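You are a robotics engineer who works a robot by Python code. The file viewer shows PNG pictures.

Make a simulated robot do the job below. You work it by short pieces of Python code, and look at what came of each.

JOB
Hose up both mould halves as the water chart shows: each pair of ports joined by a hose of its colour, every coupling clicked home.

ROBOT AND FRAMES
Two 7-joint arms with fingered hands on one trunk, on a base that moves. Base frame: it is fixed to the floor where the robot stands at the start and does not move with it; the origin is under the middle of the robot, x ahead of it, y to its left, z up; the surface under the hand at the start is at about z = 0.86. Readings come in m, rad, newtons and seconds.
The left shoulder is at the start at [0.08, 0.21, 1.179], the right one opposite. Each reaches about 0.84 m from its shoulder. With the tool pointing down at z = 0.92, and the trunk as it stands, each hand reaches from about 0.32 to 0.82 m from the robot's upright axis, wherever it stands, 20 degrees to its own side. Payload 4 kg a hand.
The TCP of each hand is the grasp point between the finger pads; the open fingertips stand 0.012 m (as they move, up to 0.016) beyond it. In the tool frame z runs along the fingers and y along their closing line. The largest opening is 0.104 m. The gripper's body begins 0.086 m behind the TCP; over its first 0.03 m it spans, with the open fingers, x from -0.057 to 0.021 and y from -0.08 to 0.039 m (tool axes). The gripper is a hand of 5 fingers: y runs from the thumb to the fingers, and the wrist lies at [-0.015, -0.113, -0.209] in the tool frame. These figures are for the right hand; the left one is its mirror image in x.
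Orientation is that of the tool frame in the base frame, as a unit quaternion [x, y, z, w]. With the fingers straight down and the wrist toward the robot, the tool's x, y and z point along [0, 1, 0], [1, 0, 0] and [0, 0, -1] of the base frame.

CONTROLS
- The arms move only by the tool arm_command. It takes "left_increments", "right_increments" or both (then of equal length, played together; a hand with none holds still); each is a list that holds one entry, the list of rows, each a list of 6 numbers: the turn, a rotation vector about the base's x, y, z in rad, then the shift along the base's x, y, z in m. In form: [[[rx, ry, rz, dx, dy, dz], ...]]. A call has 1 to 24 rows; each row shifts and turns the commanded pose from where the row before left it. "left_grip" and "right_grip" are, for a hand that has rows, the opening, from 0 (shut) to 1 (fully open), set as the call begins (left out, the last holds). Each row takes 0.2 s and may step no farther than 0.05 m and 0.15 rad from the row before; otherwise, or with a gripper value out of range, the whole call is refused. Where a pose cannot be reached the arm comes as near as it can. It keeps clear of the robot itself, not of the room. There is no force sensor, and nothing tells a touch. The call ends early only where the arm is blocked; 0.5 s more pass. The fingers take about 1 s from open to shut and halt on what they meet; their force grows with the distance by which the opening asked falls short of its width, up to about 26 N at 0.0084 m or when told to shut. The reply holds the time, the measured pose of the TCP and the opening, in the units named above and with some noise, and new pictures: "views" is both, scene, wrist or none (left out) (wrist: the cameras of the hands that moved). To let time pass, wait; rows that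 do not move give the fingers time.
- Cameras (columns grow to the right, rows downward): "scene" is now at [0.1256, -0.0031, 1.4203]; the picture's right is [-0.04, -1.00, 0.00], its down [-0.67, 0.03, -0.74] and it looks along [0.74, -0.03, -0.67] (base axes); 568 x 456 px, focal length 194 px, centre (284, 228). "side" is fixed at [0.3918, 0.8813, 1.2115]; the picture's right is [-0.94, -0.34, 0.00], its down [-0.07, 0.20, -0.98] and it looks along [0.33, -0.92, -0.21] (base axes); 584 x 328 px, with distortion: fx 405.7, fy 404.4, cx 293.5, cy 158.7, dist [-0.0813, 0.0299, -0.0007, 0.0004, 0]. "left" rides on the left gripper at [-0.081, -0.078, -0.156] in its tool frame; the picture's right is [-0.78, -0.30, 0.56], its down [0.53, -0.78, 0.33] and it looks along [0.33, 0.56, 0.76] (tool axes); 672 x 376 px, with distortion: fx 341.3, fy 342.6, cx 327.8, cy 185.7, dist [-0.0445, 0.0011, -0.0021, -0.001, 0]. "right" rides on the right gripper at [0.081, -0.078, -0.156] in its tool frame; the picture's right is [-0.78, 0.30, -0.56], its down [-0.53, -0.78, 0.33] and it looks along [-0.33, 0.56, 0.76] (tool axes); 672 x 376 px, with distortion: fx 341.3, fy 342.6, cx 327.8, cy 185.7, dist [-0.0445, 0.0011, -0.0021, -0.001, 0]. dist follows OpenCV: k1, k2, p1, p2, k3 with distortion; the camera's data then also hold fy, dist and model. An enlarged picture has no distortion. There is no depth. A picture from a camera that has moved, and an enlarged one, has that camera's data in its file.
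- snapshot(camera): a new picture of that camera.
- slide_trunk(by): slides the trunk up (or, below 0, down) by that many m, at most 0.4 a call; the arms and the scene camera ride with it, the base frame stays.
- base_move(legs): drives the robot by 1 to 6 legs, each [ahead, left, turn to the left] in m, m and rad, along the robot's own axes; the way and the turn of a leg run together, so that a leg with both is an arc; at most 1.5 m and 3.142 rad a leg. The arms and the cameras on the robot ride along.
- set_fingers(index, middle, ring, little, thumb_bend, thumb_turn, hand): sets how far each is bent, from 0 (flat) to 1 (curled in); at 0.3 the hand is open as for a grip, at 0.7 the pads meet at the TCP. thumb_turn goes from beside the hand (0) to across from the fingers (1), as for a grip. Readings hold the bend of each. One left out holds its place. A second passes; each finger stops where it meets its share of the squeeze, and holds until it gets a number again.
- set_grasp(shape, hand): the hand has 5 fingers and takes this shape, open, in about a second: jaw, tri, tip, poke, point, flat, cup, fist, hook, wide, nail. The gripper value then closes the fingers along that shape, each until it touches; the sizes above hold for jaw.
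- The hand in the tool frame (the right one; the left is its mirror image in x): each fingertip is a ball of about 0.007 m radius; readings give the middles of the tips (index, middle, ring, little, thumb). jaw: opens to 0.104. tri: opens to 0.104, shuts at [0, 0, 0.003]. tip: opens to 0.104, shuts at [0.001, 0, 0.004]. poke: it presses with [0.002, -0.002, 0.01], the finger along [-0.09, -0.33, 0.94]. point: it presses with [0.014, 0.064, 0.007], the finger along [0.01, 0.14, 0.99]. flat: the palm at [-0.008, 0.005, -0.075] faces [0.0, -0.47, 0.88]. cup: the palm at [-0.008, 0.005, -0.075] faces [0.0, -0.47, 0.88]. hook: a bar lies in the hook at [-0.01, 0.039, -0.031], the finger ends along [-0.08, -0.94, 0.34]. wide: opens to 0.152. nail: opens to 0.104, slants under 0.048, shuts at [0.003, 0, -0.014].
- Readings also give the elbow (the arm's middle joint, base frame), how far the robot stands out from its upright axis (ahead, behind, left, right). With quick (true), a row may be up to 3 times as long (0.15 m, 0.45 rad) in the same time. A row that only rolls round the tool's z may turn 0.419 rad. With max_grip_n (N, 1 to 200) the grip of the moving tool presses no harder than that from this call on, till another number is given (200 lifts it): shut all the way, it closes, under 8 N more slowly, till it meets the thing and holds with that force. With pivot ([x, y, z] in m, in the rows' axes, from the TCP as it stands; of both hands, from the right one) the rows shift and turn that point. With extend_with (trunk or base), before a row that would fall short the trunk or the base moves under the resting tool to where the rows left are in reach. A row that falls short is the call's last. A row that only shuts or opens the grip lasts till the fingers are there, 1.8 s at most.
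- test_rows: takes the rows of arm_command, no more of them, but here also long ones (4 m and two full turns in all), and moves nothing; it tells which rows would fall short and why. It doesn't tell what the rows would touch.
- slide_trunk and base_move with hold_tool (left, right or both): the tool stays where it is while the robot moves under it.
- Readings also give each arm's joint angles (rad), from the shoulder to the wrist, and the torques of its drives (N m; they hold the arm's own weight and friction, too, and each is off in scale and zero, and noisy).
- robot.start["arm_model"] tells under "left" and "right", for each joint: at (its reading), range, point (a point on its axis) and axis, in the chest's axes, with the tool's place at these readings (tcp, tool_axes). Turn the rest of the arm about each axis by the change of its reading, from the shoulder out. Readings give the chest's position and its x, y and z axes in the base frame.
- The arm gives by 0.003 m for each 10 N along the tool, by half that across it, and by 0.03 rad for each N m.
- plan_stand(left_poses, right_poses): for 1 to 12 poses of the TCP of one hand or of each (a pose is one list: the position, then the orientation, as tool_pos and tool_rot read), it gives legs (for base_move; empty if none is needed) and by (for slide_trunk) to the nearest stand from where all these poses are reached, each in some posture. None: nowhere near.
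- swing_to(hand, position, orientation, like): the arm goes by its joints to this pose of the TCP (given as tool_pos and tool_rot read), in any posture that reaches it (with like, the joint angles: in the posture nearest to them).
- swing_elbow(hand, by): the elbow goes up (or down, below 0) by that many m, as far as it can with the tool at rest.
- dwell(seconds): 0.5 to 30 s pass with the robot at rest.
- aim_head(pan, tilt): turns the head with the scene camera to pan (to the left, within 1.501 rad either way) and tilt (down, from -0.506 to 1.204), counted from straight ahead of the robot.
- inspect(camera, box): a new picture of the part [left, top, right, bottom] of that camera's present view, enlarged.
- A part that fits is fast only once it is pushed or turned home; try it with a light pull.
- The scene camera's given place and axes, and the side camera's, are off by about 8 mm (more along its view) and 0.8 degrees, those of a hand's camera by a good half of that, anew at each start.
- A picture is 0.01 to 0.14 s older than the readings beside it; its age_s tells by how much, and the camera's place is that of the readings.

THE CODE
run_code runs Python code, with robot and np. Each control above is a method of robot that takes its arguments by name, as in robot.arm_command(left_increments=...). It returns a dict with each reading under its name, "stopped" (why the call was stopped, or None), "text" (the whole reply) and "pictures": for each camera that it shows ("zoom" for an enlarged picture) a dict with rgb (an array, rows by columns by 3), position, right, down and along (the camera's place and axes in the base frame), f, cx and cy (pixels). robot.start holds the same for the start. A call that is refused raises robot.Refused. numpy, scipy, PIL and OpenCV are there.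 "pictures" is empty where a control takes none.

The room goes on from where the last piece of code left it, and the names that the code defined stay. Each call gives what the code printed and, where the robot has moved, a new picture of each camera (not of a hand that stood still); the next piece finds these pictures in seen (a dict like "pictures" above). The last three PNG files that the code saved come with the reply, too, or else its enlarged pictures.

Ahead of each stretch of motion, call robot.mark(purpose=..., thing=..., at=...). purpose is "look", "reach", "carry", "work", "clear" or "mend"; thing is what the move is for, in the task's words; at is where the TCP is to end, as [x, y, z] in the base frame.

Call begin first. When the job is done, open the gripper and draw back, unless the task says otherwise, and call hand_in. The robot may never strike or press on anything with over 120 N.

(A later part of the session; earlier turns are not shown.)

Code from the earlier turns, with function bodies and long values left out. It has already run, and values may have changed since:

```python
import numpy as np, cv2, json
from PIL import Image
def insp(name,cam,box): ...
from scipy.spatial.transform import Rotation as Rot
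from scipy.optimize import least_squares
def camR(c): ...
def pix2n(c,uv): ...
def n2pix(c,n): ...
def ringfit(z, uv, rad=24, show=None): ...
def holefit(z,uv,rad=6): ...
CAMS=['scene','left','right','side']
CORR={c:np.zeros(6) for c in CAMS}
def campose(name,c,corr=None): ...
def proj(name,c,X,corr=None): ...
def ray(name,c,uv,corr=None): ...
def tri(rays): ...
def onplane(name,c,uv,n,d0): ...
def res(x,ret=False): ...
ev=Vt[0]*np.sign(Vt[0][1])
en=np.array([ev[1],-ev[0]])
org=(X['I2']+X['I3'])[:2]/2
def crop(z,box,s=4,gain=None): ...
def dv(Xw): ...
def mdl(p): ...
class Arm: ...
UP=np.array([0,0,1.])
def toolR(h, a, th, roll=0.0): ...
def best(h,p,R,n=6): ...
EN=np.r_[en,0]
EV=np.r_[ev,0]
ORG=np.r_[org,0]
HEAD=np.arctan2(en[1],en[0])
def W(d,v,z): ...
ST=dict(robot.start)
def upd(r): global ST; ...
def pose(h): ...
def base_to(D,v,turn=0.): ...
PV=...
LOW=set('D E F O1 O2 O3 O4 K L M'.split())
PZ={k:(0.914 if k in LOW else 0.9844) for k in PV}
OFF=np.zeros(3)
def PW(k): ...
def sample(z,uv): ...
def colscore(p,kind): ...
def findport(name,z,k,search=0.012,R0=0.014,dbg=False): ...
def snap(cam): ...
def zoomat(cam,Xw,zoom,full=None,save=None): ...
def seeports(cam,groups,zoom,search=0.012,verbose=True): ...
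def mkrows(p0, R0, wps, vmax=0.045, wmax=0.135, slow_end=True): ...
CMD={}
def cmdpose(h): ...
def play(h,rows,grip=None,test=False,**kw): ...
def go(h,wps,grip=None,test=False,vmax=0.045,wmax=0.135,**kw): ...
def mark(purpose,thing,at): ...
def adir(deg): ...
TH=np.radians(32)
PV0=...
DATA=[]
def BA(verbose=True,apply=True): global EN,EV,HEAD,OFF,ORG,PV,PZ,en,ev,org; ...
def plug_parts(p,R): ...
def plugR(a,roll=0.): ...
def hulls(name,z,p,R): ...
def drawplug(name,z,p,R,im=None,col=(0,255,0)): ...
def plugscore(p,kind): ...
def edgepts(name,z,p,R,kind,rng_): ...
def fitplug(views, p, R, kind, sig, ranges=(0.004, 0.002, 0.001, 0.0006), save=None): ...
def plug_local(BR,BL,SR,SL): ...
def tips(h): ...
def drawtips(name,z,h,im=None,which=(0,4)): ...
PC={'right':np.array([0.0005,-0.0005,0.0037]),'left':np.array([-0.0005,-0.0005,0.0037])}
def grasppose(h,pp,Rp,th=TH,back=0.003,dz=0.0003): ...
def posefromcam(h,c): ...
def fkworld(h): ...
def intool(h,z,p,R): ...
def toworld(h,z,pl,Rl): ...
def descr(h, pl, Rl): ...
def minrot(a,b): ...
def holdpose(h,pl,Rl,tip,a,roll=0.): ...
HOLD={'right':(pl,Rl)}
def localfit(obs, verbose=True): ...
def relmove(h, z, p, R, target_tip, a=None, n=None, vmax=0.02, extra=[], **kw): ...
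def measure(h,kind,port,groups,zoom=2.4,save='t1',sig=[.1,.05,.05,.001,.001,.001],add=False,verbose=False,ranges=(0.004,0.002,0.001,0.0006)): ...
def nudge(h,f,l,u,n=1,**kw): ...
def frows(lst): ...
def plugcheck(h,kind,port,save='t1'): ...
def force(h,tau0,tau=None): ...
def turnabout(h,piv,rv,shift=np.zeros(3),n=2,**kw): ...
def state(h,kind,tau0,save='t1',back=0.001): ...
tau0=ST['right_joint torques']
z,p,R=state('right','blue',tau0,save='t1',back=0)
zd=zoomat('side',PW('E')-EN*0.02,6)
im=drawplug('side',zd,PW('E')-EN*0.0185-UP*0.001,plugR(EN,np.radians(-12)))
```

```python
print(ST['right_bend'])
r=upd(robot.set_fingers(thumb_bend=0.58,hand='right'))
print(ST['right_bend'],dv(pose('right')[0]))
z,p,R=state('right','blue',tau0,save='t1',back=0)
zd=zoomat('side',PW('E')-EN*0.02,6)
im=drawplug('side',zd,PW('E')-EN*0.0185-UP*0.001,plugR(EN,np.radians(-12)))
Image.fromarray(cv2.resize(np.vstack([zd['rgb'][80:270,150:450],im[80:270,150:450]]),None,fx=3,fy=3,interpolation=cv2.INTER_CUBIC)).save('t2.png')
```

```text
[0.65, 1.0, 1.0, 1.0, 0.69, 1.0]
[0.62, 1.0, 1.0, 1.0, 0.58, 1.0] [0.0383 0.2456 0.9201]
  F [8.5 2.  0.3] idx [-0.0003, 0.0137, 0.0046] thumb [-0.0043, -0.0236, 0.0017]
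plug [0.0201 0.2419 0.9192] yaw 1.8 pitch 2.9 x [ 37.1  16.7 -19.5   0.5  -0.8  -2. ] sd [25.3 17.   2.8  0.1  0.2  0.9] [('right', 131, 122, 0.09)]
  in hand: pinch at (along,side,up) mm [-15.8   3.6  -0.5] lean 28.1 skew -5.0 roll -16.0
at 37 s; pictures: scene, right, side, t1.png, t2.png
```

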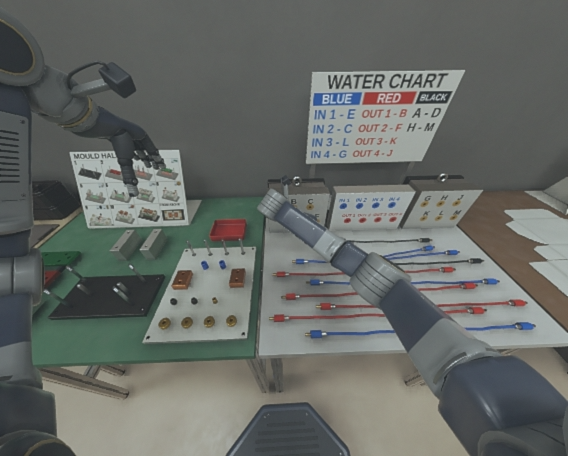

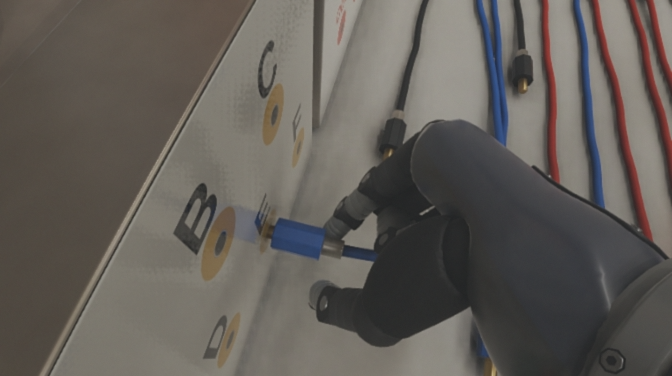

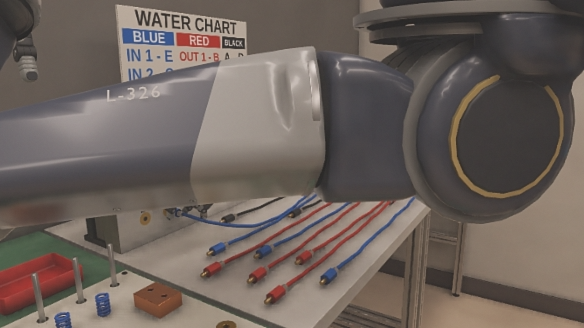

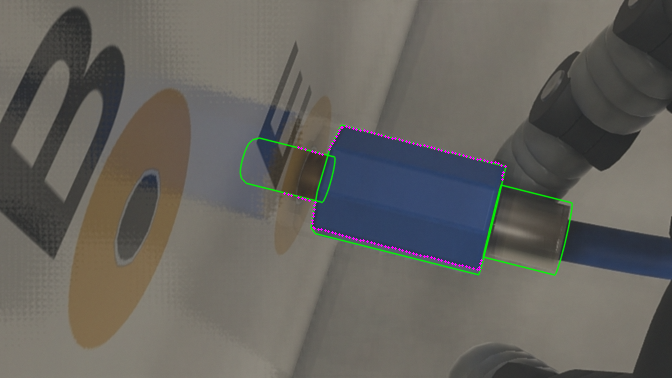

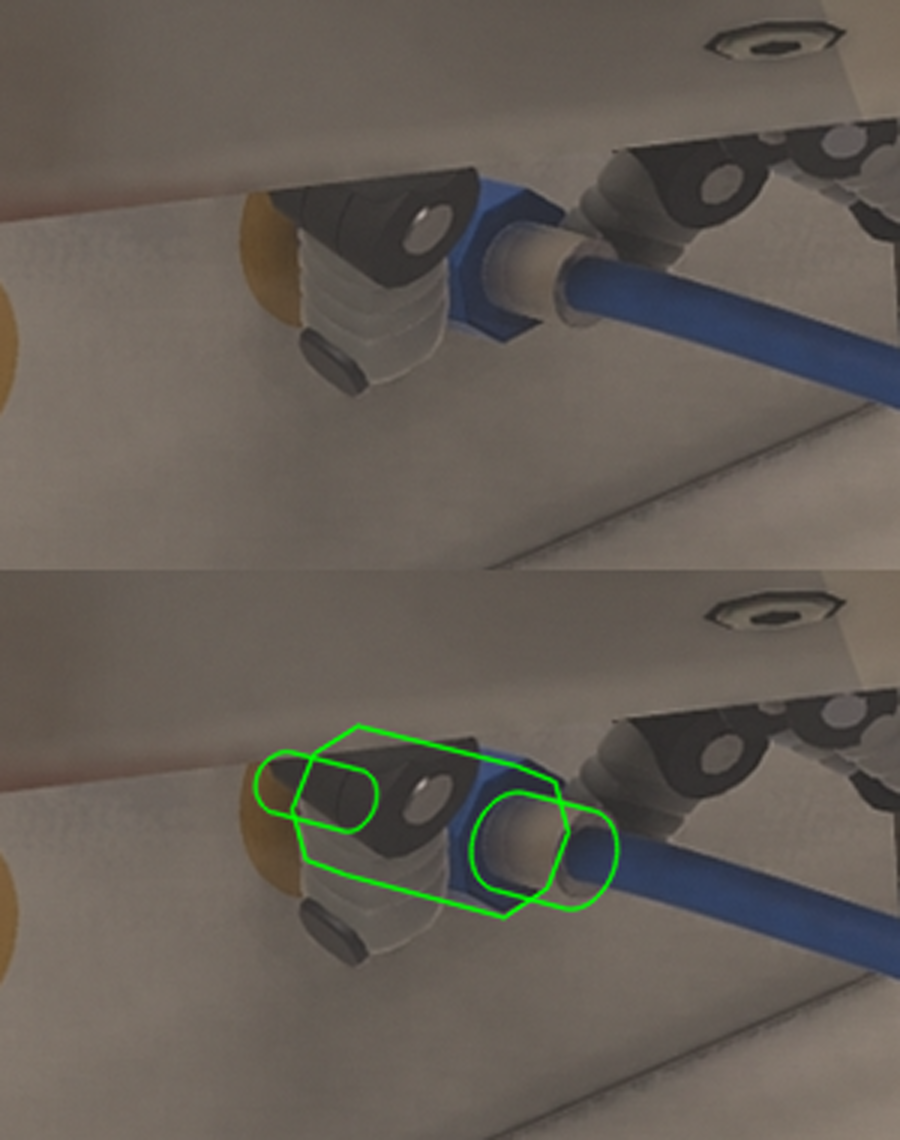

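```python
HOLD['right']=intool('right',z,p,R)
r=play('right',frows([(1.5,1.5,0),(2.5,1.0,0)]))
z,p,R=state('right','blue',tau0,save='t1',back=0)
zd=zoomat('side',PW('E')-EN*0.02,6)
im=drawplug('side',zd,PW('E')-EN*0.0185-UP*0.001,plugR(EN,np.radians(-12)))
Image.fromarray(cv2.resize(np.vstack([zd['rgb'][80:270,150:450],im[80:270,150:450]]),None,fx=3,fy=3,interpolation=cv2.INTER_CUBIC)).save('t2.png')
```

```text
right 2 rows; t 37.8 dvz [0.0381 0.2452 0.9203] err mm [-5.4 -2.8 -0.4] rot mrad [ 1.  5. -6.] w 0.0234 q [-0.086, 1.173, -0.967, 0.869, 0.166, -1.785, 2.482]
  F [13.8  2.9  0.7] idx [-0.0009, 0.0153, 0.0064] thumb [-0.0038, -0.0223, 0.003]
plug [0.0199 0.2412 0.9186] yaw 2.8 pitch 2.5 x [-5.5  0.4 20.2 -1.2 -0.9 -0.6] sd [24.6 15.6  2.8  0.1  0.2  0.8] [('right', 129, 126, 0.06)]
  in hand: pinch at (along,side,up) mm [-14.6   4.8   0.1] lean 28.5 skew -6.1 roll -16.3
at 38 s; pictures: scene, side, t1.png, t2.png
```

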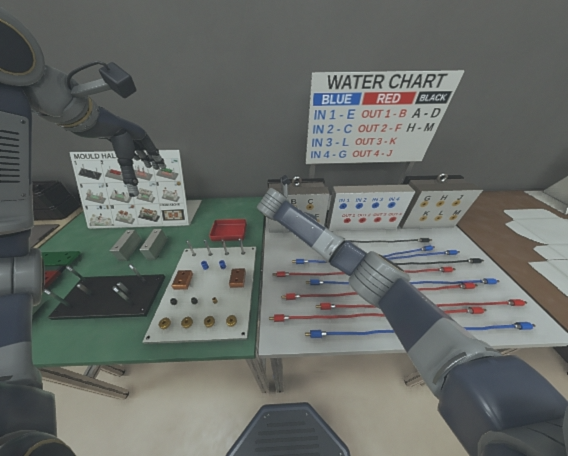

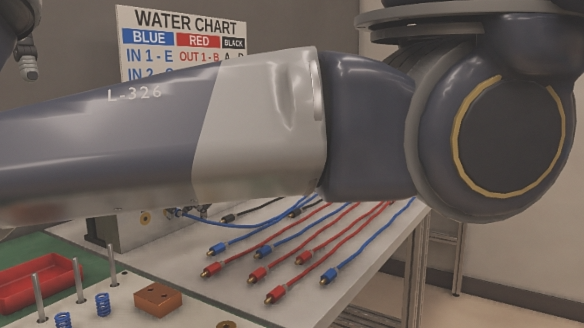

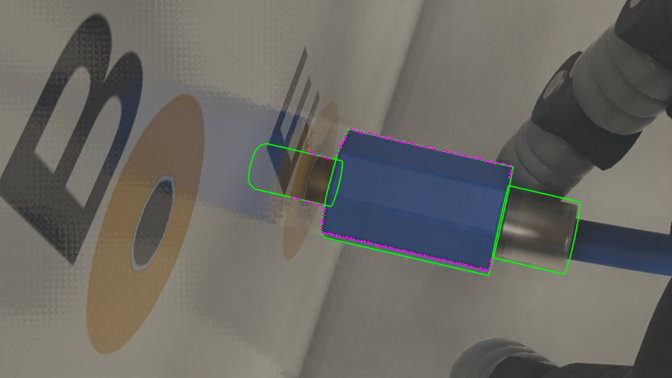

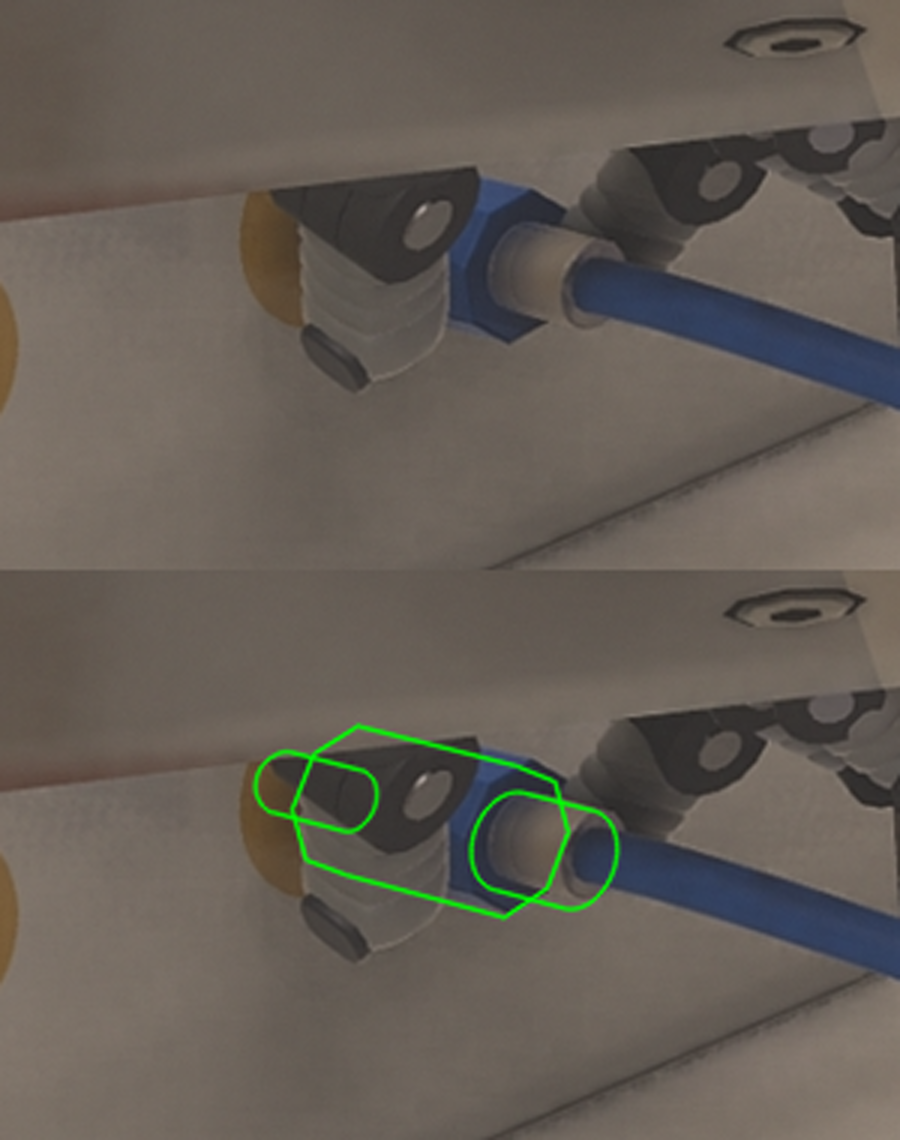

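```python
HOLD['right']=intool('right',z,p,R)
r=play('right',frows([(0.5,2,0),(0.5,2,0)]))
z,p,R=state('right','blue',tau0,save='t1',back=0)
zd=zoomat('side',PW('E')-EN*0.02,6)
im=drawplug('side',zd,PW('E')-EN*0.0185-UP*0.001,plugR(EN,np.radians(-12)))
Image.fromarray(cv2.resize(np.vstack([zd['rgb'][80:270,150:450],im[80:270,150:450]]),None,fx=3,fy=3,interpolation=cv2.INTER_CUBIC)).save('t2.png')
```

```text
right 2 rows; t 38.5 dvz [0.0374 0.2483 0.9211] err mm [-5.7 -3.7  0.4] rot mrad [ -0.   5. -11.] w 0.0254 q [-0.099, 1.178, -0.963, 0.848, 0.166, -1.784, 2.485]
  F [16.6  4.4 -0.4] idx [-0.0003, 0.0181, 0.0059] thumb [-0.0038, -0.0223, 0.003]
plug [0.0198 0.2423 0.9168] yaw 1.3 pitch 1.4 x [-33.5  20.3 -20.1  -0.4  -2.5  -1.5] sd [20.5 29.2  4.6  0.1  0.1  0.5] [('right', 129, 121, 0.06)]
  in hand: pinch at (along,side,up) mm [-14.4   7.    1.5] lean 29.3 skew -4.6 roll -18.3
at 39 s; pictures: scene, side, t1.png, t2.png
```

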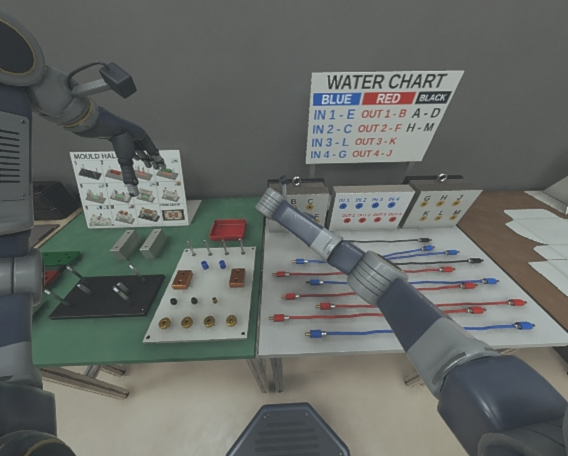

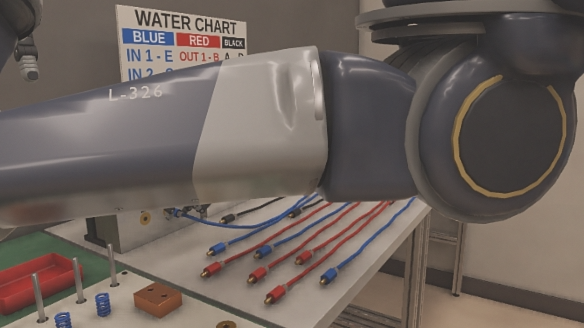

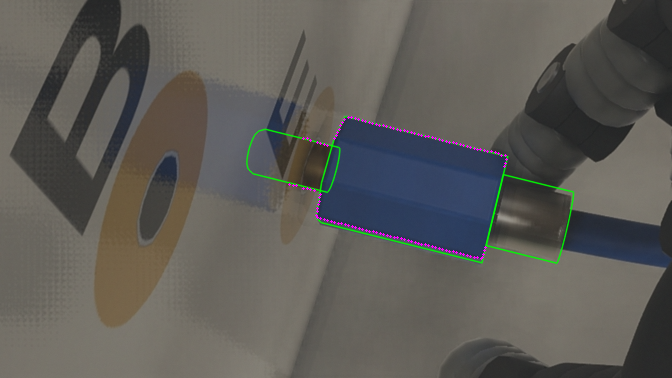

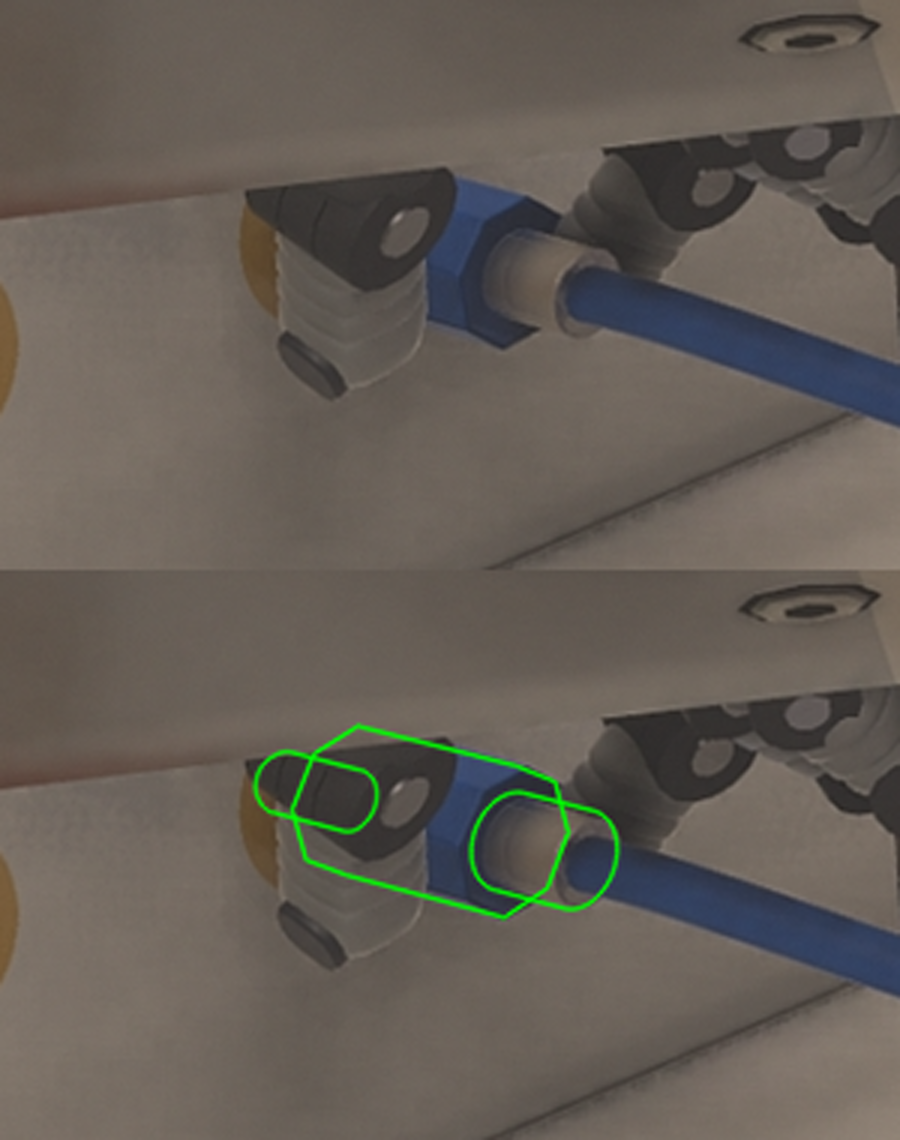

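```python
HOLD['right']=intool('right',z,p,R)
r=play('right',frows([(1.5,2.5,0),(2.0,2.5,0)]))
z,p,R=state('right','blue',tau0,save='t1',back=0)
zd=zoomat('side',PW('E')-EN*0.02,6)
im=drawplug('side',zd,PW('E')-EN*0.0185-UP*0.001,plugR(EN,np.radians(-12)))
Image.fromarray(cv2.resize(np.vstack([zd['rgb'][80:270,150:450],im[80:270,150:450]]),None,fx=3,fy=3,interpolation=cv2.INTER_CUBIC)).save('t2.png')
```

```text
right 2 rows; t 39.3 dvz [0.0335 0.2523 0.9208] err mm [-5.3 -4.7  0.1] rot mrad [ -3.   5. -16.] w 0.0277 q [-0.124, 1.194, -0.956, 0.805, 0.168, -1.77, 2.487]
  F [17.1  6.5 -0.8] idx [-0.001, 0.0207, 0.0056] thumb [-0.0038, -0.0223, 0.003]
plug [0.0161 0.2419 0.9167] yaw -1.0 pitch 1.0 x [-38.6  13.3 -34.5  -0.   -2.9  -1.6] sd [37.  30.3  4.1  0.2  0.2  0.6] [('right', 117, 116, 0.09)]
  in hand: pinch at (along,side,up) mm [-14.7   9.3   3.3] lean 29.3 skew -2.5 roll -20.6
at 39 s; pictures: scene, right, side, t1.png, t2.png
```

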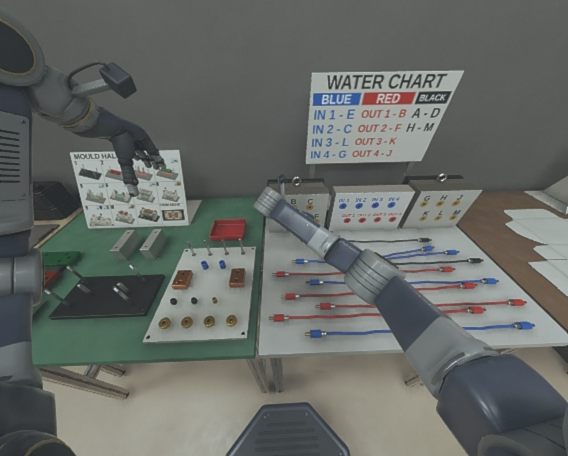

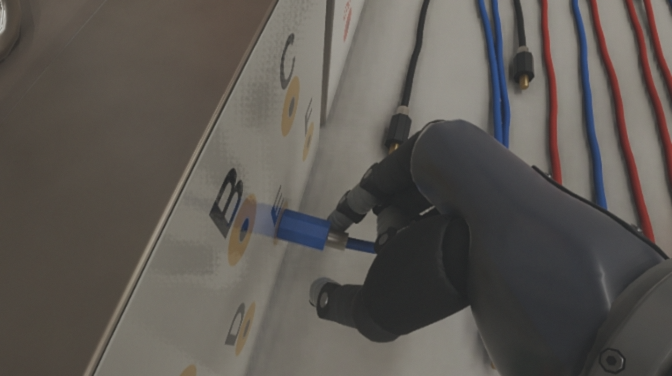

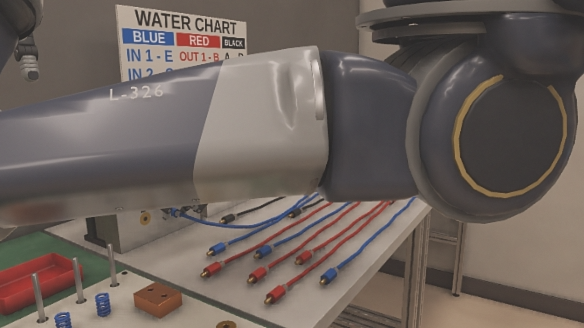

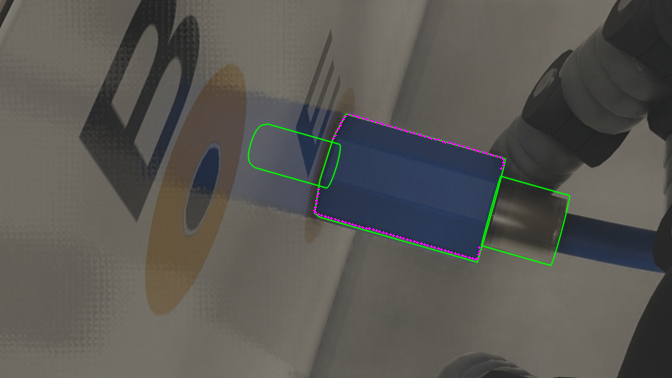

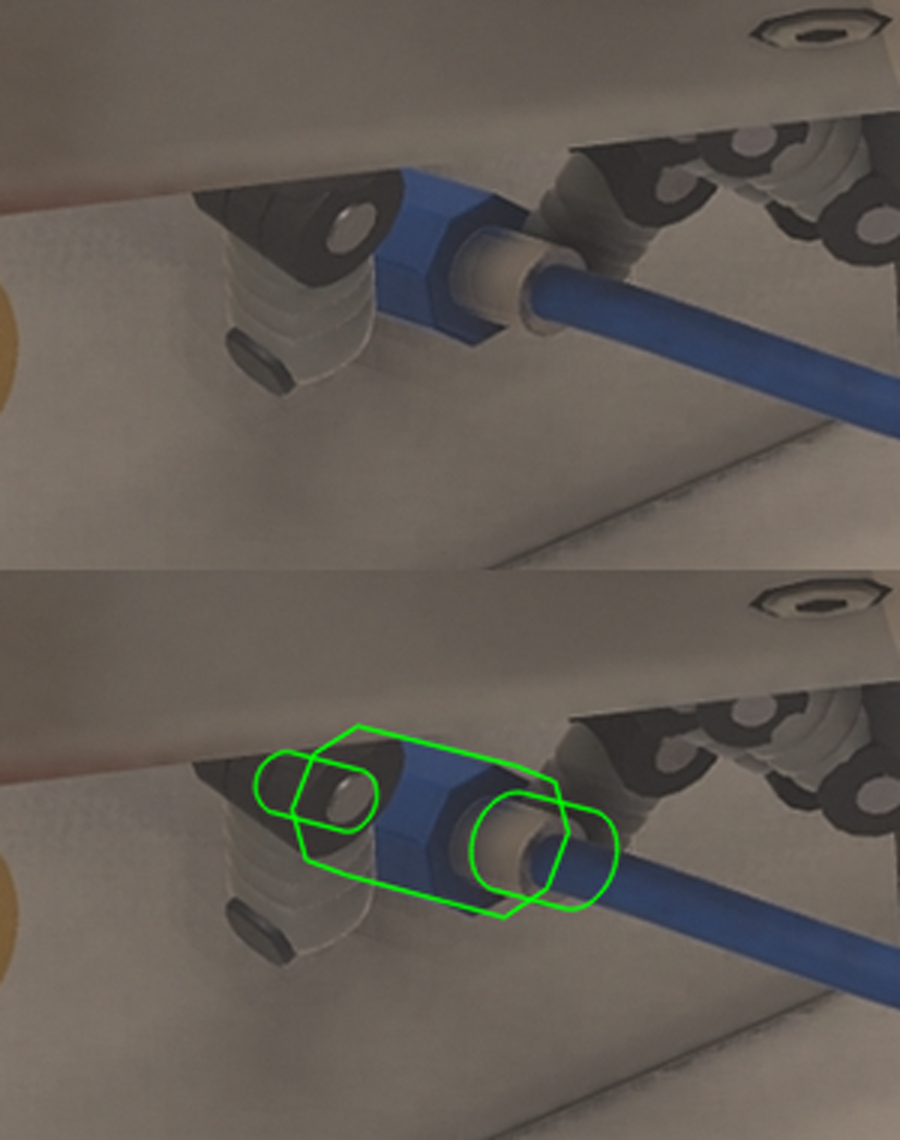

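```python
HOLD['right']=intool('right',z,p,R)
pc_,Rc=cmdpose('right'); print(dv(pc_))
mark('work','light pull on the blue coupling in E',W(.042,.2412,.9185))
r=go('right',[(W(.0375,.2412,.9185),Rc)],grip=0.22,vmax=0.009)
r=play('right',np.zeros((2,6)),grip=0.0)
tau1=ST['right_joint torques']; print(ST['right_fingertips'])
r=play('right',frows([(-2.5,0,0),(-2.5,0,0)]))
c=snap('right'); z=zoomat('right',PW('E')-EN*0.02,3.5,c); Image.fromarray(z['rgb']).save('t1.png')
print(force('right',tau0)[0],force('right',tau1)[0],ST['right_fingertips'])
```

```text
[0.0282 0.257  0.9207]
right 3 rows; t 40.4 dvz [0.0366 0.2391 0.9187] err mm [ 0.9 -2.1  0.2] rot mrad [-0. -6. -1.] w 0.0244 q [-0.059, 1.154, -0.963, 0.913, 0.15, -1.789, 2.475]
right 2 rows; t 41.9 dvz [0.0377 0.24   0.9213] err mm [-0.2 -1.2  2.8] rot mrad [-0. -6. -1.] w 0.0046 q [-0.059, 1.154, -0.963, 0.913, 0.15, -1.791, 2.477]
[[0.0017, 0.0058, 0.0047], [-0.0074, -0.0038, -0.0514], [-0.0251, -0.0064, -0.0589], [-0.0359, -0.0079, -0.0656], [-0.0002, -0.0105, 0.0018]]
right 2 rows; t 42.9 dvz [0.0398 0.2405 0.9208] err mm [ 2.7 -0.7  2.3] rot mrad [ -1. -10.  -1.] w 0.0002 q [-0.054, 1.145, -0.965, 0.937, 0.143, -1.801, 2.484]
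[-7.5  0.9 -3.4] [-8.1 -0.2 -1.6] [[0.0003, 0.0057, 0.0055], [-0.0081, -0.0034, -0.0572], [-0.0247, -0.0055, -0.0635], [-0.0371, -0.0064, -0.0686], [0.0017, -0.0114, 0.0027]]
at 43 s; pictures: scene, right, side, t1.png
```

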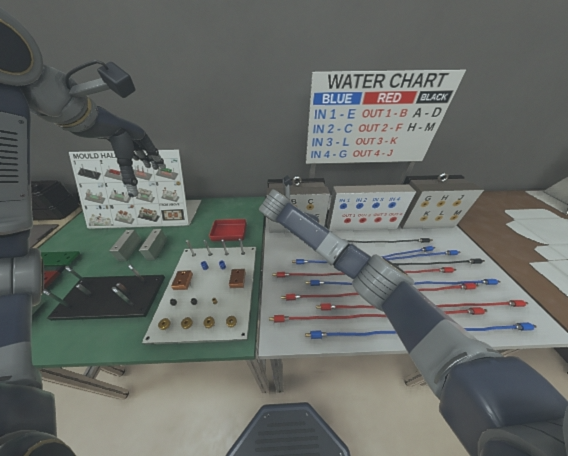

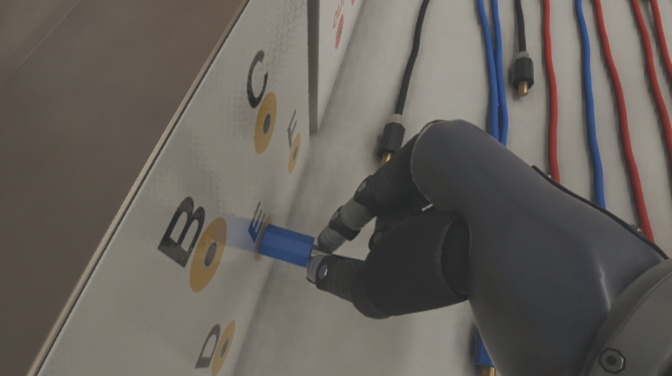

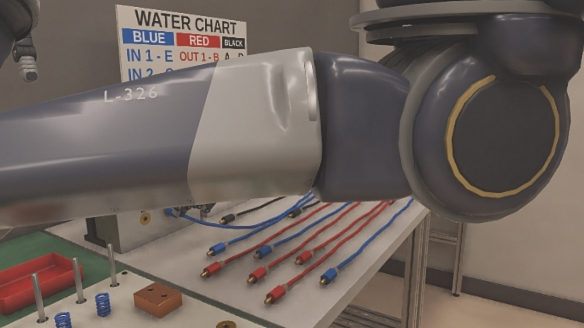

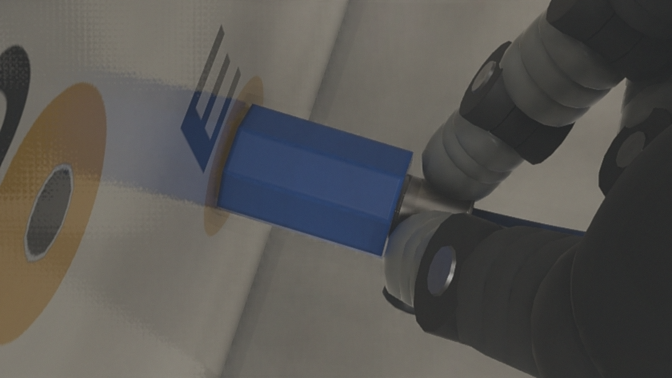

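```python
import inspect as _i
def BA(verbose=1,apply=True,zprior=(0.915,0.0005)):
    global EN,EV,ORG,en,ev,org,PV,PZ,HEAD,OFF
    stands=sorted(set(d[0] for d in DATA if d[1][0]!='side'))
    grp={}; G=[]
    for s_,o,w in DATA:
        key=(o[0],s_,tuple(np.round(o[1]['position'],3)))
        G.append(grp.setdefault(key,len(grp)))
    keys=list(grp); ng=len(keys); ns=len(stands)
    pre=[]
    for gi,key in enumerate(keys):
        ds=[d for d,g in zip(DATA,G) if g==gi]
        pre.append((key[0],key[1],np.array([d[1][1]['position'] for d in ds]),np.array([camR(d[1][1]) for d in ds]),
          np.array([pix2n(d[1][1],d[1][3])[0] for d in ds]),np.array([d[1][1]['f']/d[2] for d in ds]),
          np.array([PV0[d[1][2]] for d in ds]),np.array([0. if d[1][2] in LOW else 0.07 for d in ds])))
    def f(x):
        ox,oy,oz,yaw,sc_,gap=x[:6]; cc={c:x[6+6*i:12+6*i] for i,c in enumerate(CAMS)}
        so=x[30:30+3*ns].reshape(ns,3); go_=x[30+3*ns:].reshape(ng,6)
        e_v=np.array([-np.sin(yaw),np.cos(yaw),0]); r=[]
        for gi,(cam,s_,pos,Rc,n,w,pv,pz) in enumerate(pre):
            Xw=np.array([ox,oy,oz])+np.outer((pv+gap*np.sign(pv)*(np.abs(pv)>.15))*sc_,e_v)+np.outer(pz*sc_,UP)
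            if cam!='side': Xw=Xw+so[stands.index(s_)]
            c=cc[cam]+go_[gi]
            q=np.einsum('ni,nij->nj',Xw-pos,Rc)-c[3:]; q=q@Rot.from_rotvec(c[:3]).as_matrix()
            e=((q[:,:2]/q[:,2:]-n)*w[:,None]).ravel(); r.append(np.sign(e)*np.sqrt(2*(np.sqrt(1+e*e)-1)))
        for c in CAMS:
            k=1 if c in('scene','side') else .55
            r+= [cc[c][:3]/(0.008*k),cc[c][3:]/(np.array([.005,.005,.008])*k)]
        r+=[[(sc_-1)/0.001,gap/0.002,(oz-zprior[0])/zprior[1]],(so/np.array([.0007,.0007,.0002])).ravel(),(go_/np.array([.0012]*3+[.0007]*3)).ravel()]
        return np.concatenate(r)
    x0=np.r_[ORG[:2],0.915,HEAD,1,0,np.concatenate([CORR[c] for c in CAMS]),np.zeros(3*ns+6*ng)]
    s=least_squares(f,x0,x_scale=1e-3,max_nfev=15); x=s.x
    sd=np.sqrt(np.diag(np.linalg.inv(s.jac.T@s.jac)))
    if verbose:
        print('rms',np.sqrt(np.mean(s.fun**2)).round(2),'scene',x[:6],'sd',sd[:6])
        for i,c in enumerate(CAMS): print(c,(x[6+6*i:12+6*i]*1000).round(1),'sd',(sd[6+6*i:12+6*i]*1000).round(1))
        print('stands',(x[30:30+3*ns].reshape(ns,3)*1000).round(1).tolist())
    if apply:
        for i,c in enumerate(CAMS): CORR[c]=x[6+6*i:12+6*i].copy()
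        HEAD=x[3]; en=np.array([np.cos(HEAD),np.sin(HEAD)]); ev=np.array([-en[1],en[0]]); org=x[:2].copy()
        EN=np.r_[en,0];EV=np.r_[ev,0];ORG=np.r_[org,0]
        PV={k:(v+x[5]*np.sign(v)*(abs(v)>.15))*x[4] for k,v in PV0.items()}; PZ={k:x[2]+(0 if k in LOW else 0.07*x[4]) for k in PV0}
        OFF=x[30+3*(ns-1):30+3*ns].copy()
x=BA()
ZP=0.8686
def hoverpose(h,d,v,yaw,hh=0.06):
    pg,Rg=grasppose(h,W(d,v,ZP),plugR(adir(yaw)),back=0.0195,dz=0)
    return pg+UP*hh-Rg[:,0]*0.0-adir(yaw)*0.012,Rg
ph,Rg=hoverpose('right',.064,.120,86)
p0,R0=cmdpose('right')
w1=(p0+UP*0.04-EN*0.012,R0)
w2=(W(.08,.17,.975),toolR('right',adir(45),TH))
go('right',[w1,w2,(ph,Rg)],test=True)
mark('clear','blue coupling in port E',w1[0])
r=play('right',frows([(1.5,0,0)]),grip=0.25)
mark('reach','left coupling of the far black hose',ph)
r=go('right',[w1,w2,(ph,Rg)],vmax=0.035)
zz=zoomat('right',W(.064,.120,ZP),4.0)
p1,R1=fitplug([('right',zz)],W(.064,.120,ZP),plugR(adir(86)),'black',[.02,.01,.1,.005,.005,.001],save='t1')
```

```text
rms 0.32 scene [ 0.8745 -0.0382  0.9152 -0.2188  1.0002 -0.    ] sd [0.0008 0.0008 0.0005 0.0016 0.0009 0.0001]
scene [-5.3 -5.2  8.  -2.1  2.9 13. ] sd [1.7 1.5 1.4 1.2 1.3 1.1]
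left [-0.8  3.7  2.2  4.3 -1.6 -4.4] sd [2.3 1.5 1.7 1.  1.3 1.2]
right [ 6.2  4.9  3.4 -2.8  0.6 -1. ] sd [1.  1.1 1.5 0.6 0.6 0.7]
side [-3.8  3.9  6.5  0.1  0.7 -2.9] sd [2.3 2.6 3.1 2.7 2.6 2.2]
stands [[-0.2, 0.3, 0.1], [0.2, -0.3, -0.0]]
14 every row is in reach
right fingertips at the last pose, as now bent (base frame): [[0.836, 0.061, 0.929], [0.815, 0.027, 0.973], [0.808, 0.01, 0.971], [0.803, -0.001, 0.969], [0.818, 0.066, 0.93]]
right 1 rows; t 44.5 dvz [0.0402 0.2392 0.9184] err mm [ 0.7 -2.  -0.1] rot mrad [-2. -6. -1.] w 0.0268 q [-0.056, 1.147, -0.963, 0.925, 0.147, -1.794, 2.477]
right 14 rows; t 48.5 dvz [0.0644 0.0855 0.9338] err mm [ 1.4 -0.7  2.3] rot mrad [ 4.  1. -4.] w 0.0268 q [0.88, 1.054, -1.089, 1.25, 1.234, -1.026, 0.379]
plug [0.0616 0.1202 0.8683] yaw 88.3 pitch 0.0 x [-1.  -0.4 40.3  0.4 -2.4 -0.3] sd [18.   7.1  2.9  0.1  0.2  0.5] [('right', 165, 162, 0.1)]
at 49 s; pictures: scene, right, side, t1.png
```

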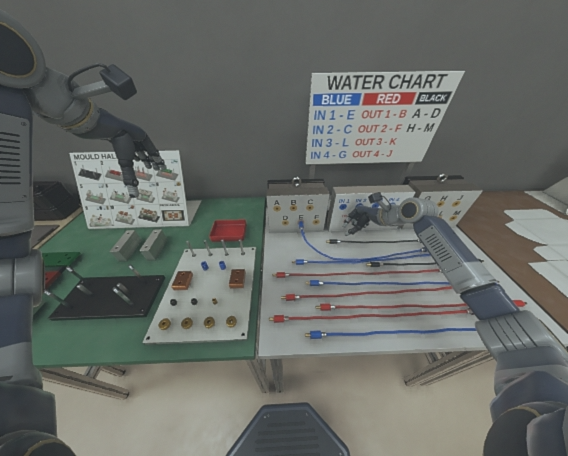

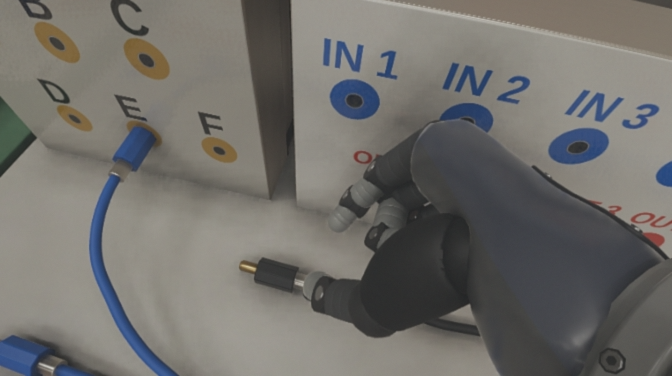

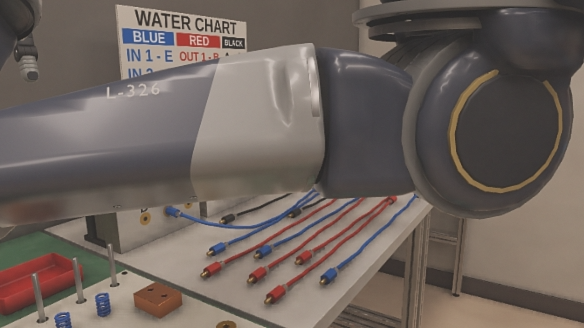

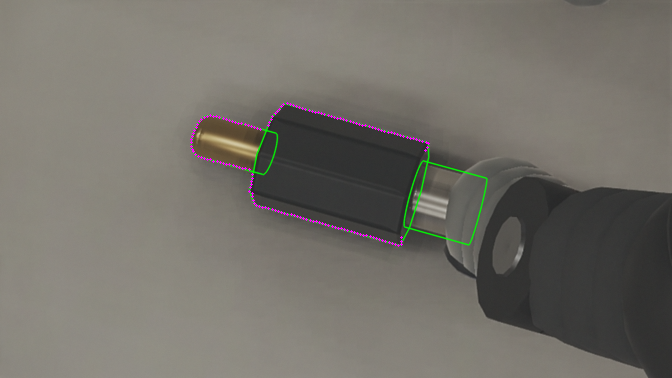

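```python
pc_,Rc=cmdpose('right'); CMD['right']=(pc_+(0.5*EN-0.35*EV+0.7*UP)/1000,Rc)
def descend(h,p1,R1,kind,thing,back=0.0200,dz=-0.0012,side=0.,zfix=True,grip=None,th=None):
    p1=p1.copy()
    if zfix: p1[2]=ZP; R1=plugR(R1[:,0]*[1,1,0],0)
    pg,Rg=grasppose(h,p1,R1,th=TH if th is None else th,back=back,dz=dz); pg=pg+side*R1[:,1]
    mark('reach',thing,pg)
    go(h,[(pg+UP*0.022,Rg),(pg,Rg)],vmax=0.022,grip=grip)
    z=zoomat(h,p1-R1[:,0]*0.005,3.6)
    p,R=fitplug([(h,z)],p1,R1,kind,[.02,.01,.1,.003,.003,.001],save='t1')
    HOLD[h]=intool(h,z,p,R); descr(h,*HOLD[h]); print('  F',ST[h+'_joint torques'])
    return p,R
p,R=descend('right',p1,R1,'black','left coupling of the far black hose')
zd=zoomat('side',p,6); im=drawtips('side',zd,'right',drawplug('side',zd,p,R))
Image.fromarray(cv2.resize(im[60:270,150:480],None,fx=3,fy=3,interpolation=cv2.INTER_CUBIC)).save('t2.png')
```

```text
right 4 rows; t 49.8 dvz [0.0621 0.0965 0.872 ] err mm [-0.3 -1.3  1.7] rot mrad [ 6.  2. -2.] w 0.0272 q [0.831, 0.953, -1.096, 1.145, 1.234, -0.939, 0.232]
plug [0.0632 0.121  0.8682] yaw 88.4 pitch 0.1 x [-0.1 -2.1  1.9  0.7  1.6 -0.4] sd [18.4  6.5  3.1  0.1  0.1  0.3] [('right', 164, 156, 0.13)]
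  in hand: pinch at (along,side,up) mm [-20.7  -2.3   1.1] lean 32.2 skew -0.1 roll -0.1
  F [0.06, 15.79, 3.94, 3.35, 0.15, 0.51, 0.02]
at 50 s; pictures: scene, right, side, t1.png, t2.png
```

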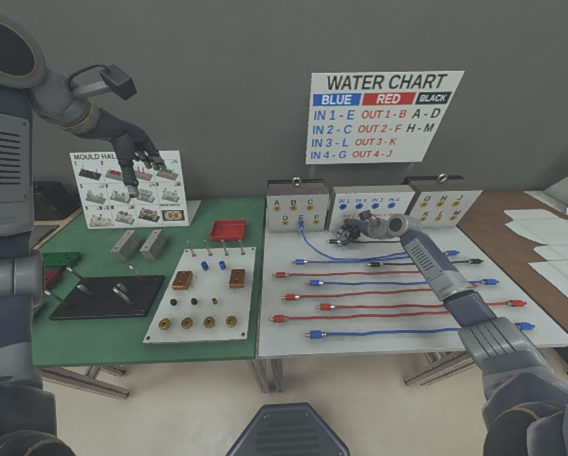

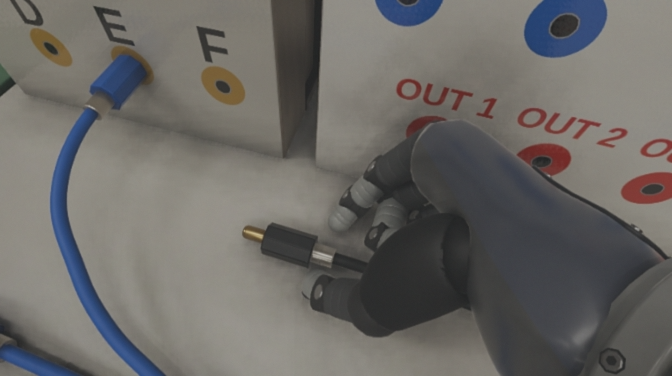

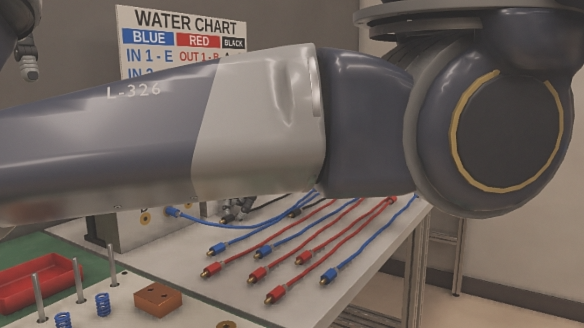

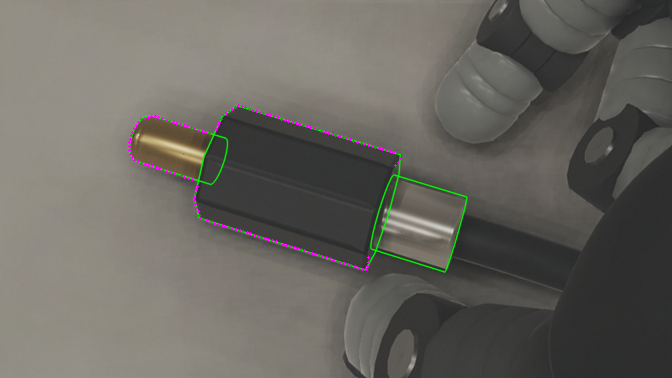

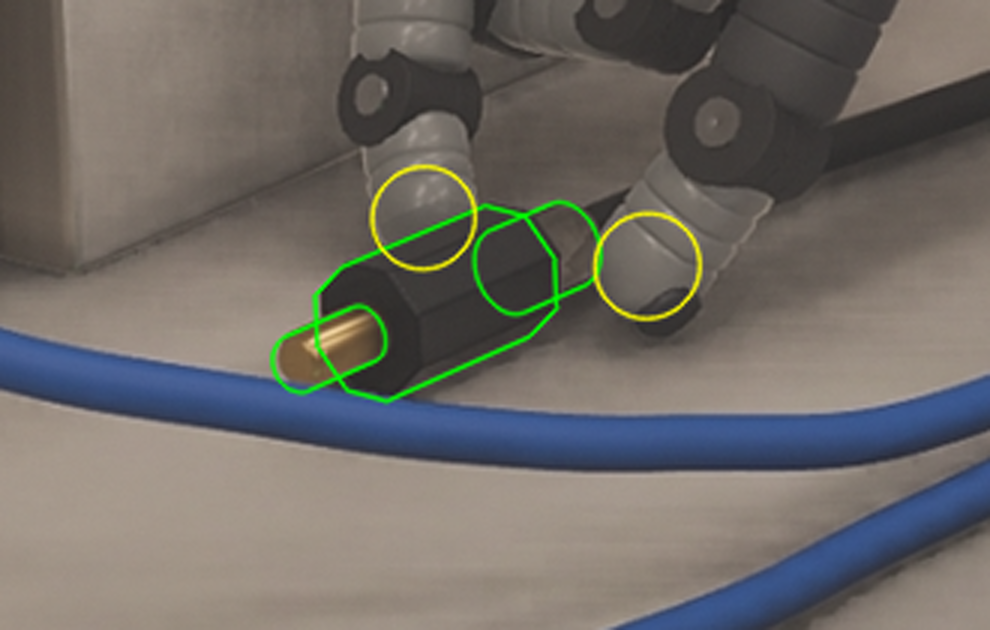

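```python
def pinch(h,kind,adj=(0,0,0),save='t1'):
    pw,Rw=pose(h); Rp=Rw@HOLD[h][1]
    d_=(adj[0]*Rp[:,0]+adj[1]*np.cross(UP,Rp[:,0])+adj[2]*UP)/1000
    play(h,[[0,0,0,*d_]]+[[0]*6]*4,grip=0.0)
    print('  tips',ST[h+'_fingertips'][0],ST[h+'_fingertips'][4],ST[h+'_joint torques'])
    c=snap(h); pl,Rl=HOLD[h]; pl=pl-Rw.T@d_; pl=pl-np.array([0,1,0])*((pl+Rl[:,0]*-0.02)[1]-PC[h][1])
    p,R=toworld(h,c,pl,Rl); z=zoomat(h,p,3.6,c)
    p,R=fitplug([(h,z)],p,R,kind,[.15,.05,.08,.002,.002,.002],save=save)
    HOLD[h]=intool(h,z,p,R); descr(h,*HOLD[h])
    return p,R
p,R=pinch('right','black',(0.5,1.0,-1.3))
zd=zoomat('side',p,6); im=drawtips('side',zd,'right',drawplug('side',zd,p,R))
Image.fromarray(cv2.resize(im[60:270,150:480],None,fx=3,fy=3,interpolation=cv2.INTER_CUBIC)).save('t2.png')
```

```text
right 5 rows; t 51.2 dvz [0.0627 0.1001 0.8722] err mm [0.  1.7 3.2] rot mrad [ 8.  3. -1.] w 0.0042 q [0.829, 0.953, -1.096, 1.145, 1.234, -0.939, 0.234]
  tips [0.006, 0.0089, 0.0043] [-0.0001, -0.0081, 0.0029] [1.18, 14.21, 3.3, 2.06, -0.87, 0.46, -0.13]
plug [0.0622 0.1214 0.8684] yaw 93.7 pitch 2.2 x [ 55.6 -32.9  94.   -0.9   1.3  -2.4] sd [84.7 17.3  9.   0.2  0.3  0.7] [('right', 77, 31, 1.36)]
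  in hand: pinch at (along,side,up) mm [-19.3   0.7   2.9] lean 30.1 skew -5.4 roll 3.1
at 51 s; pictures: scene, right, side, t1.png, t2.png
```

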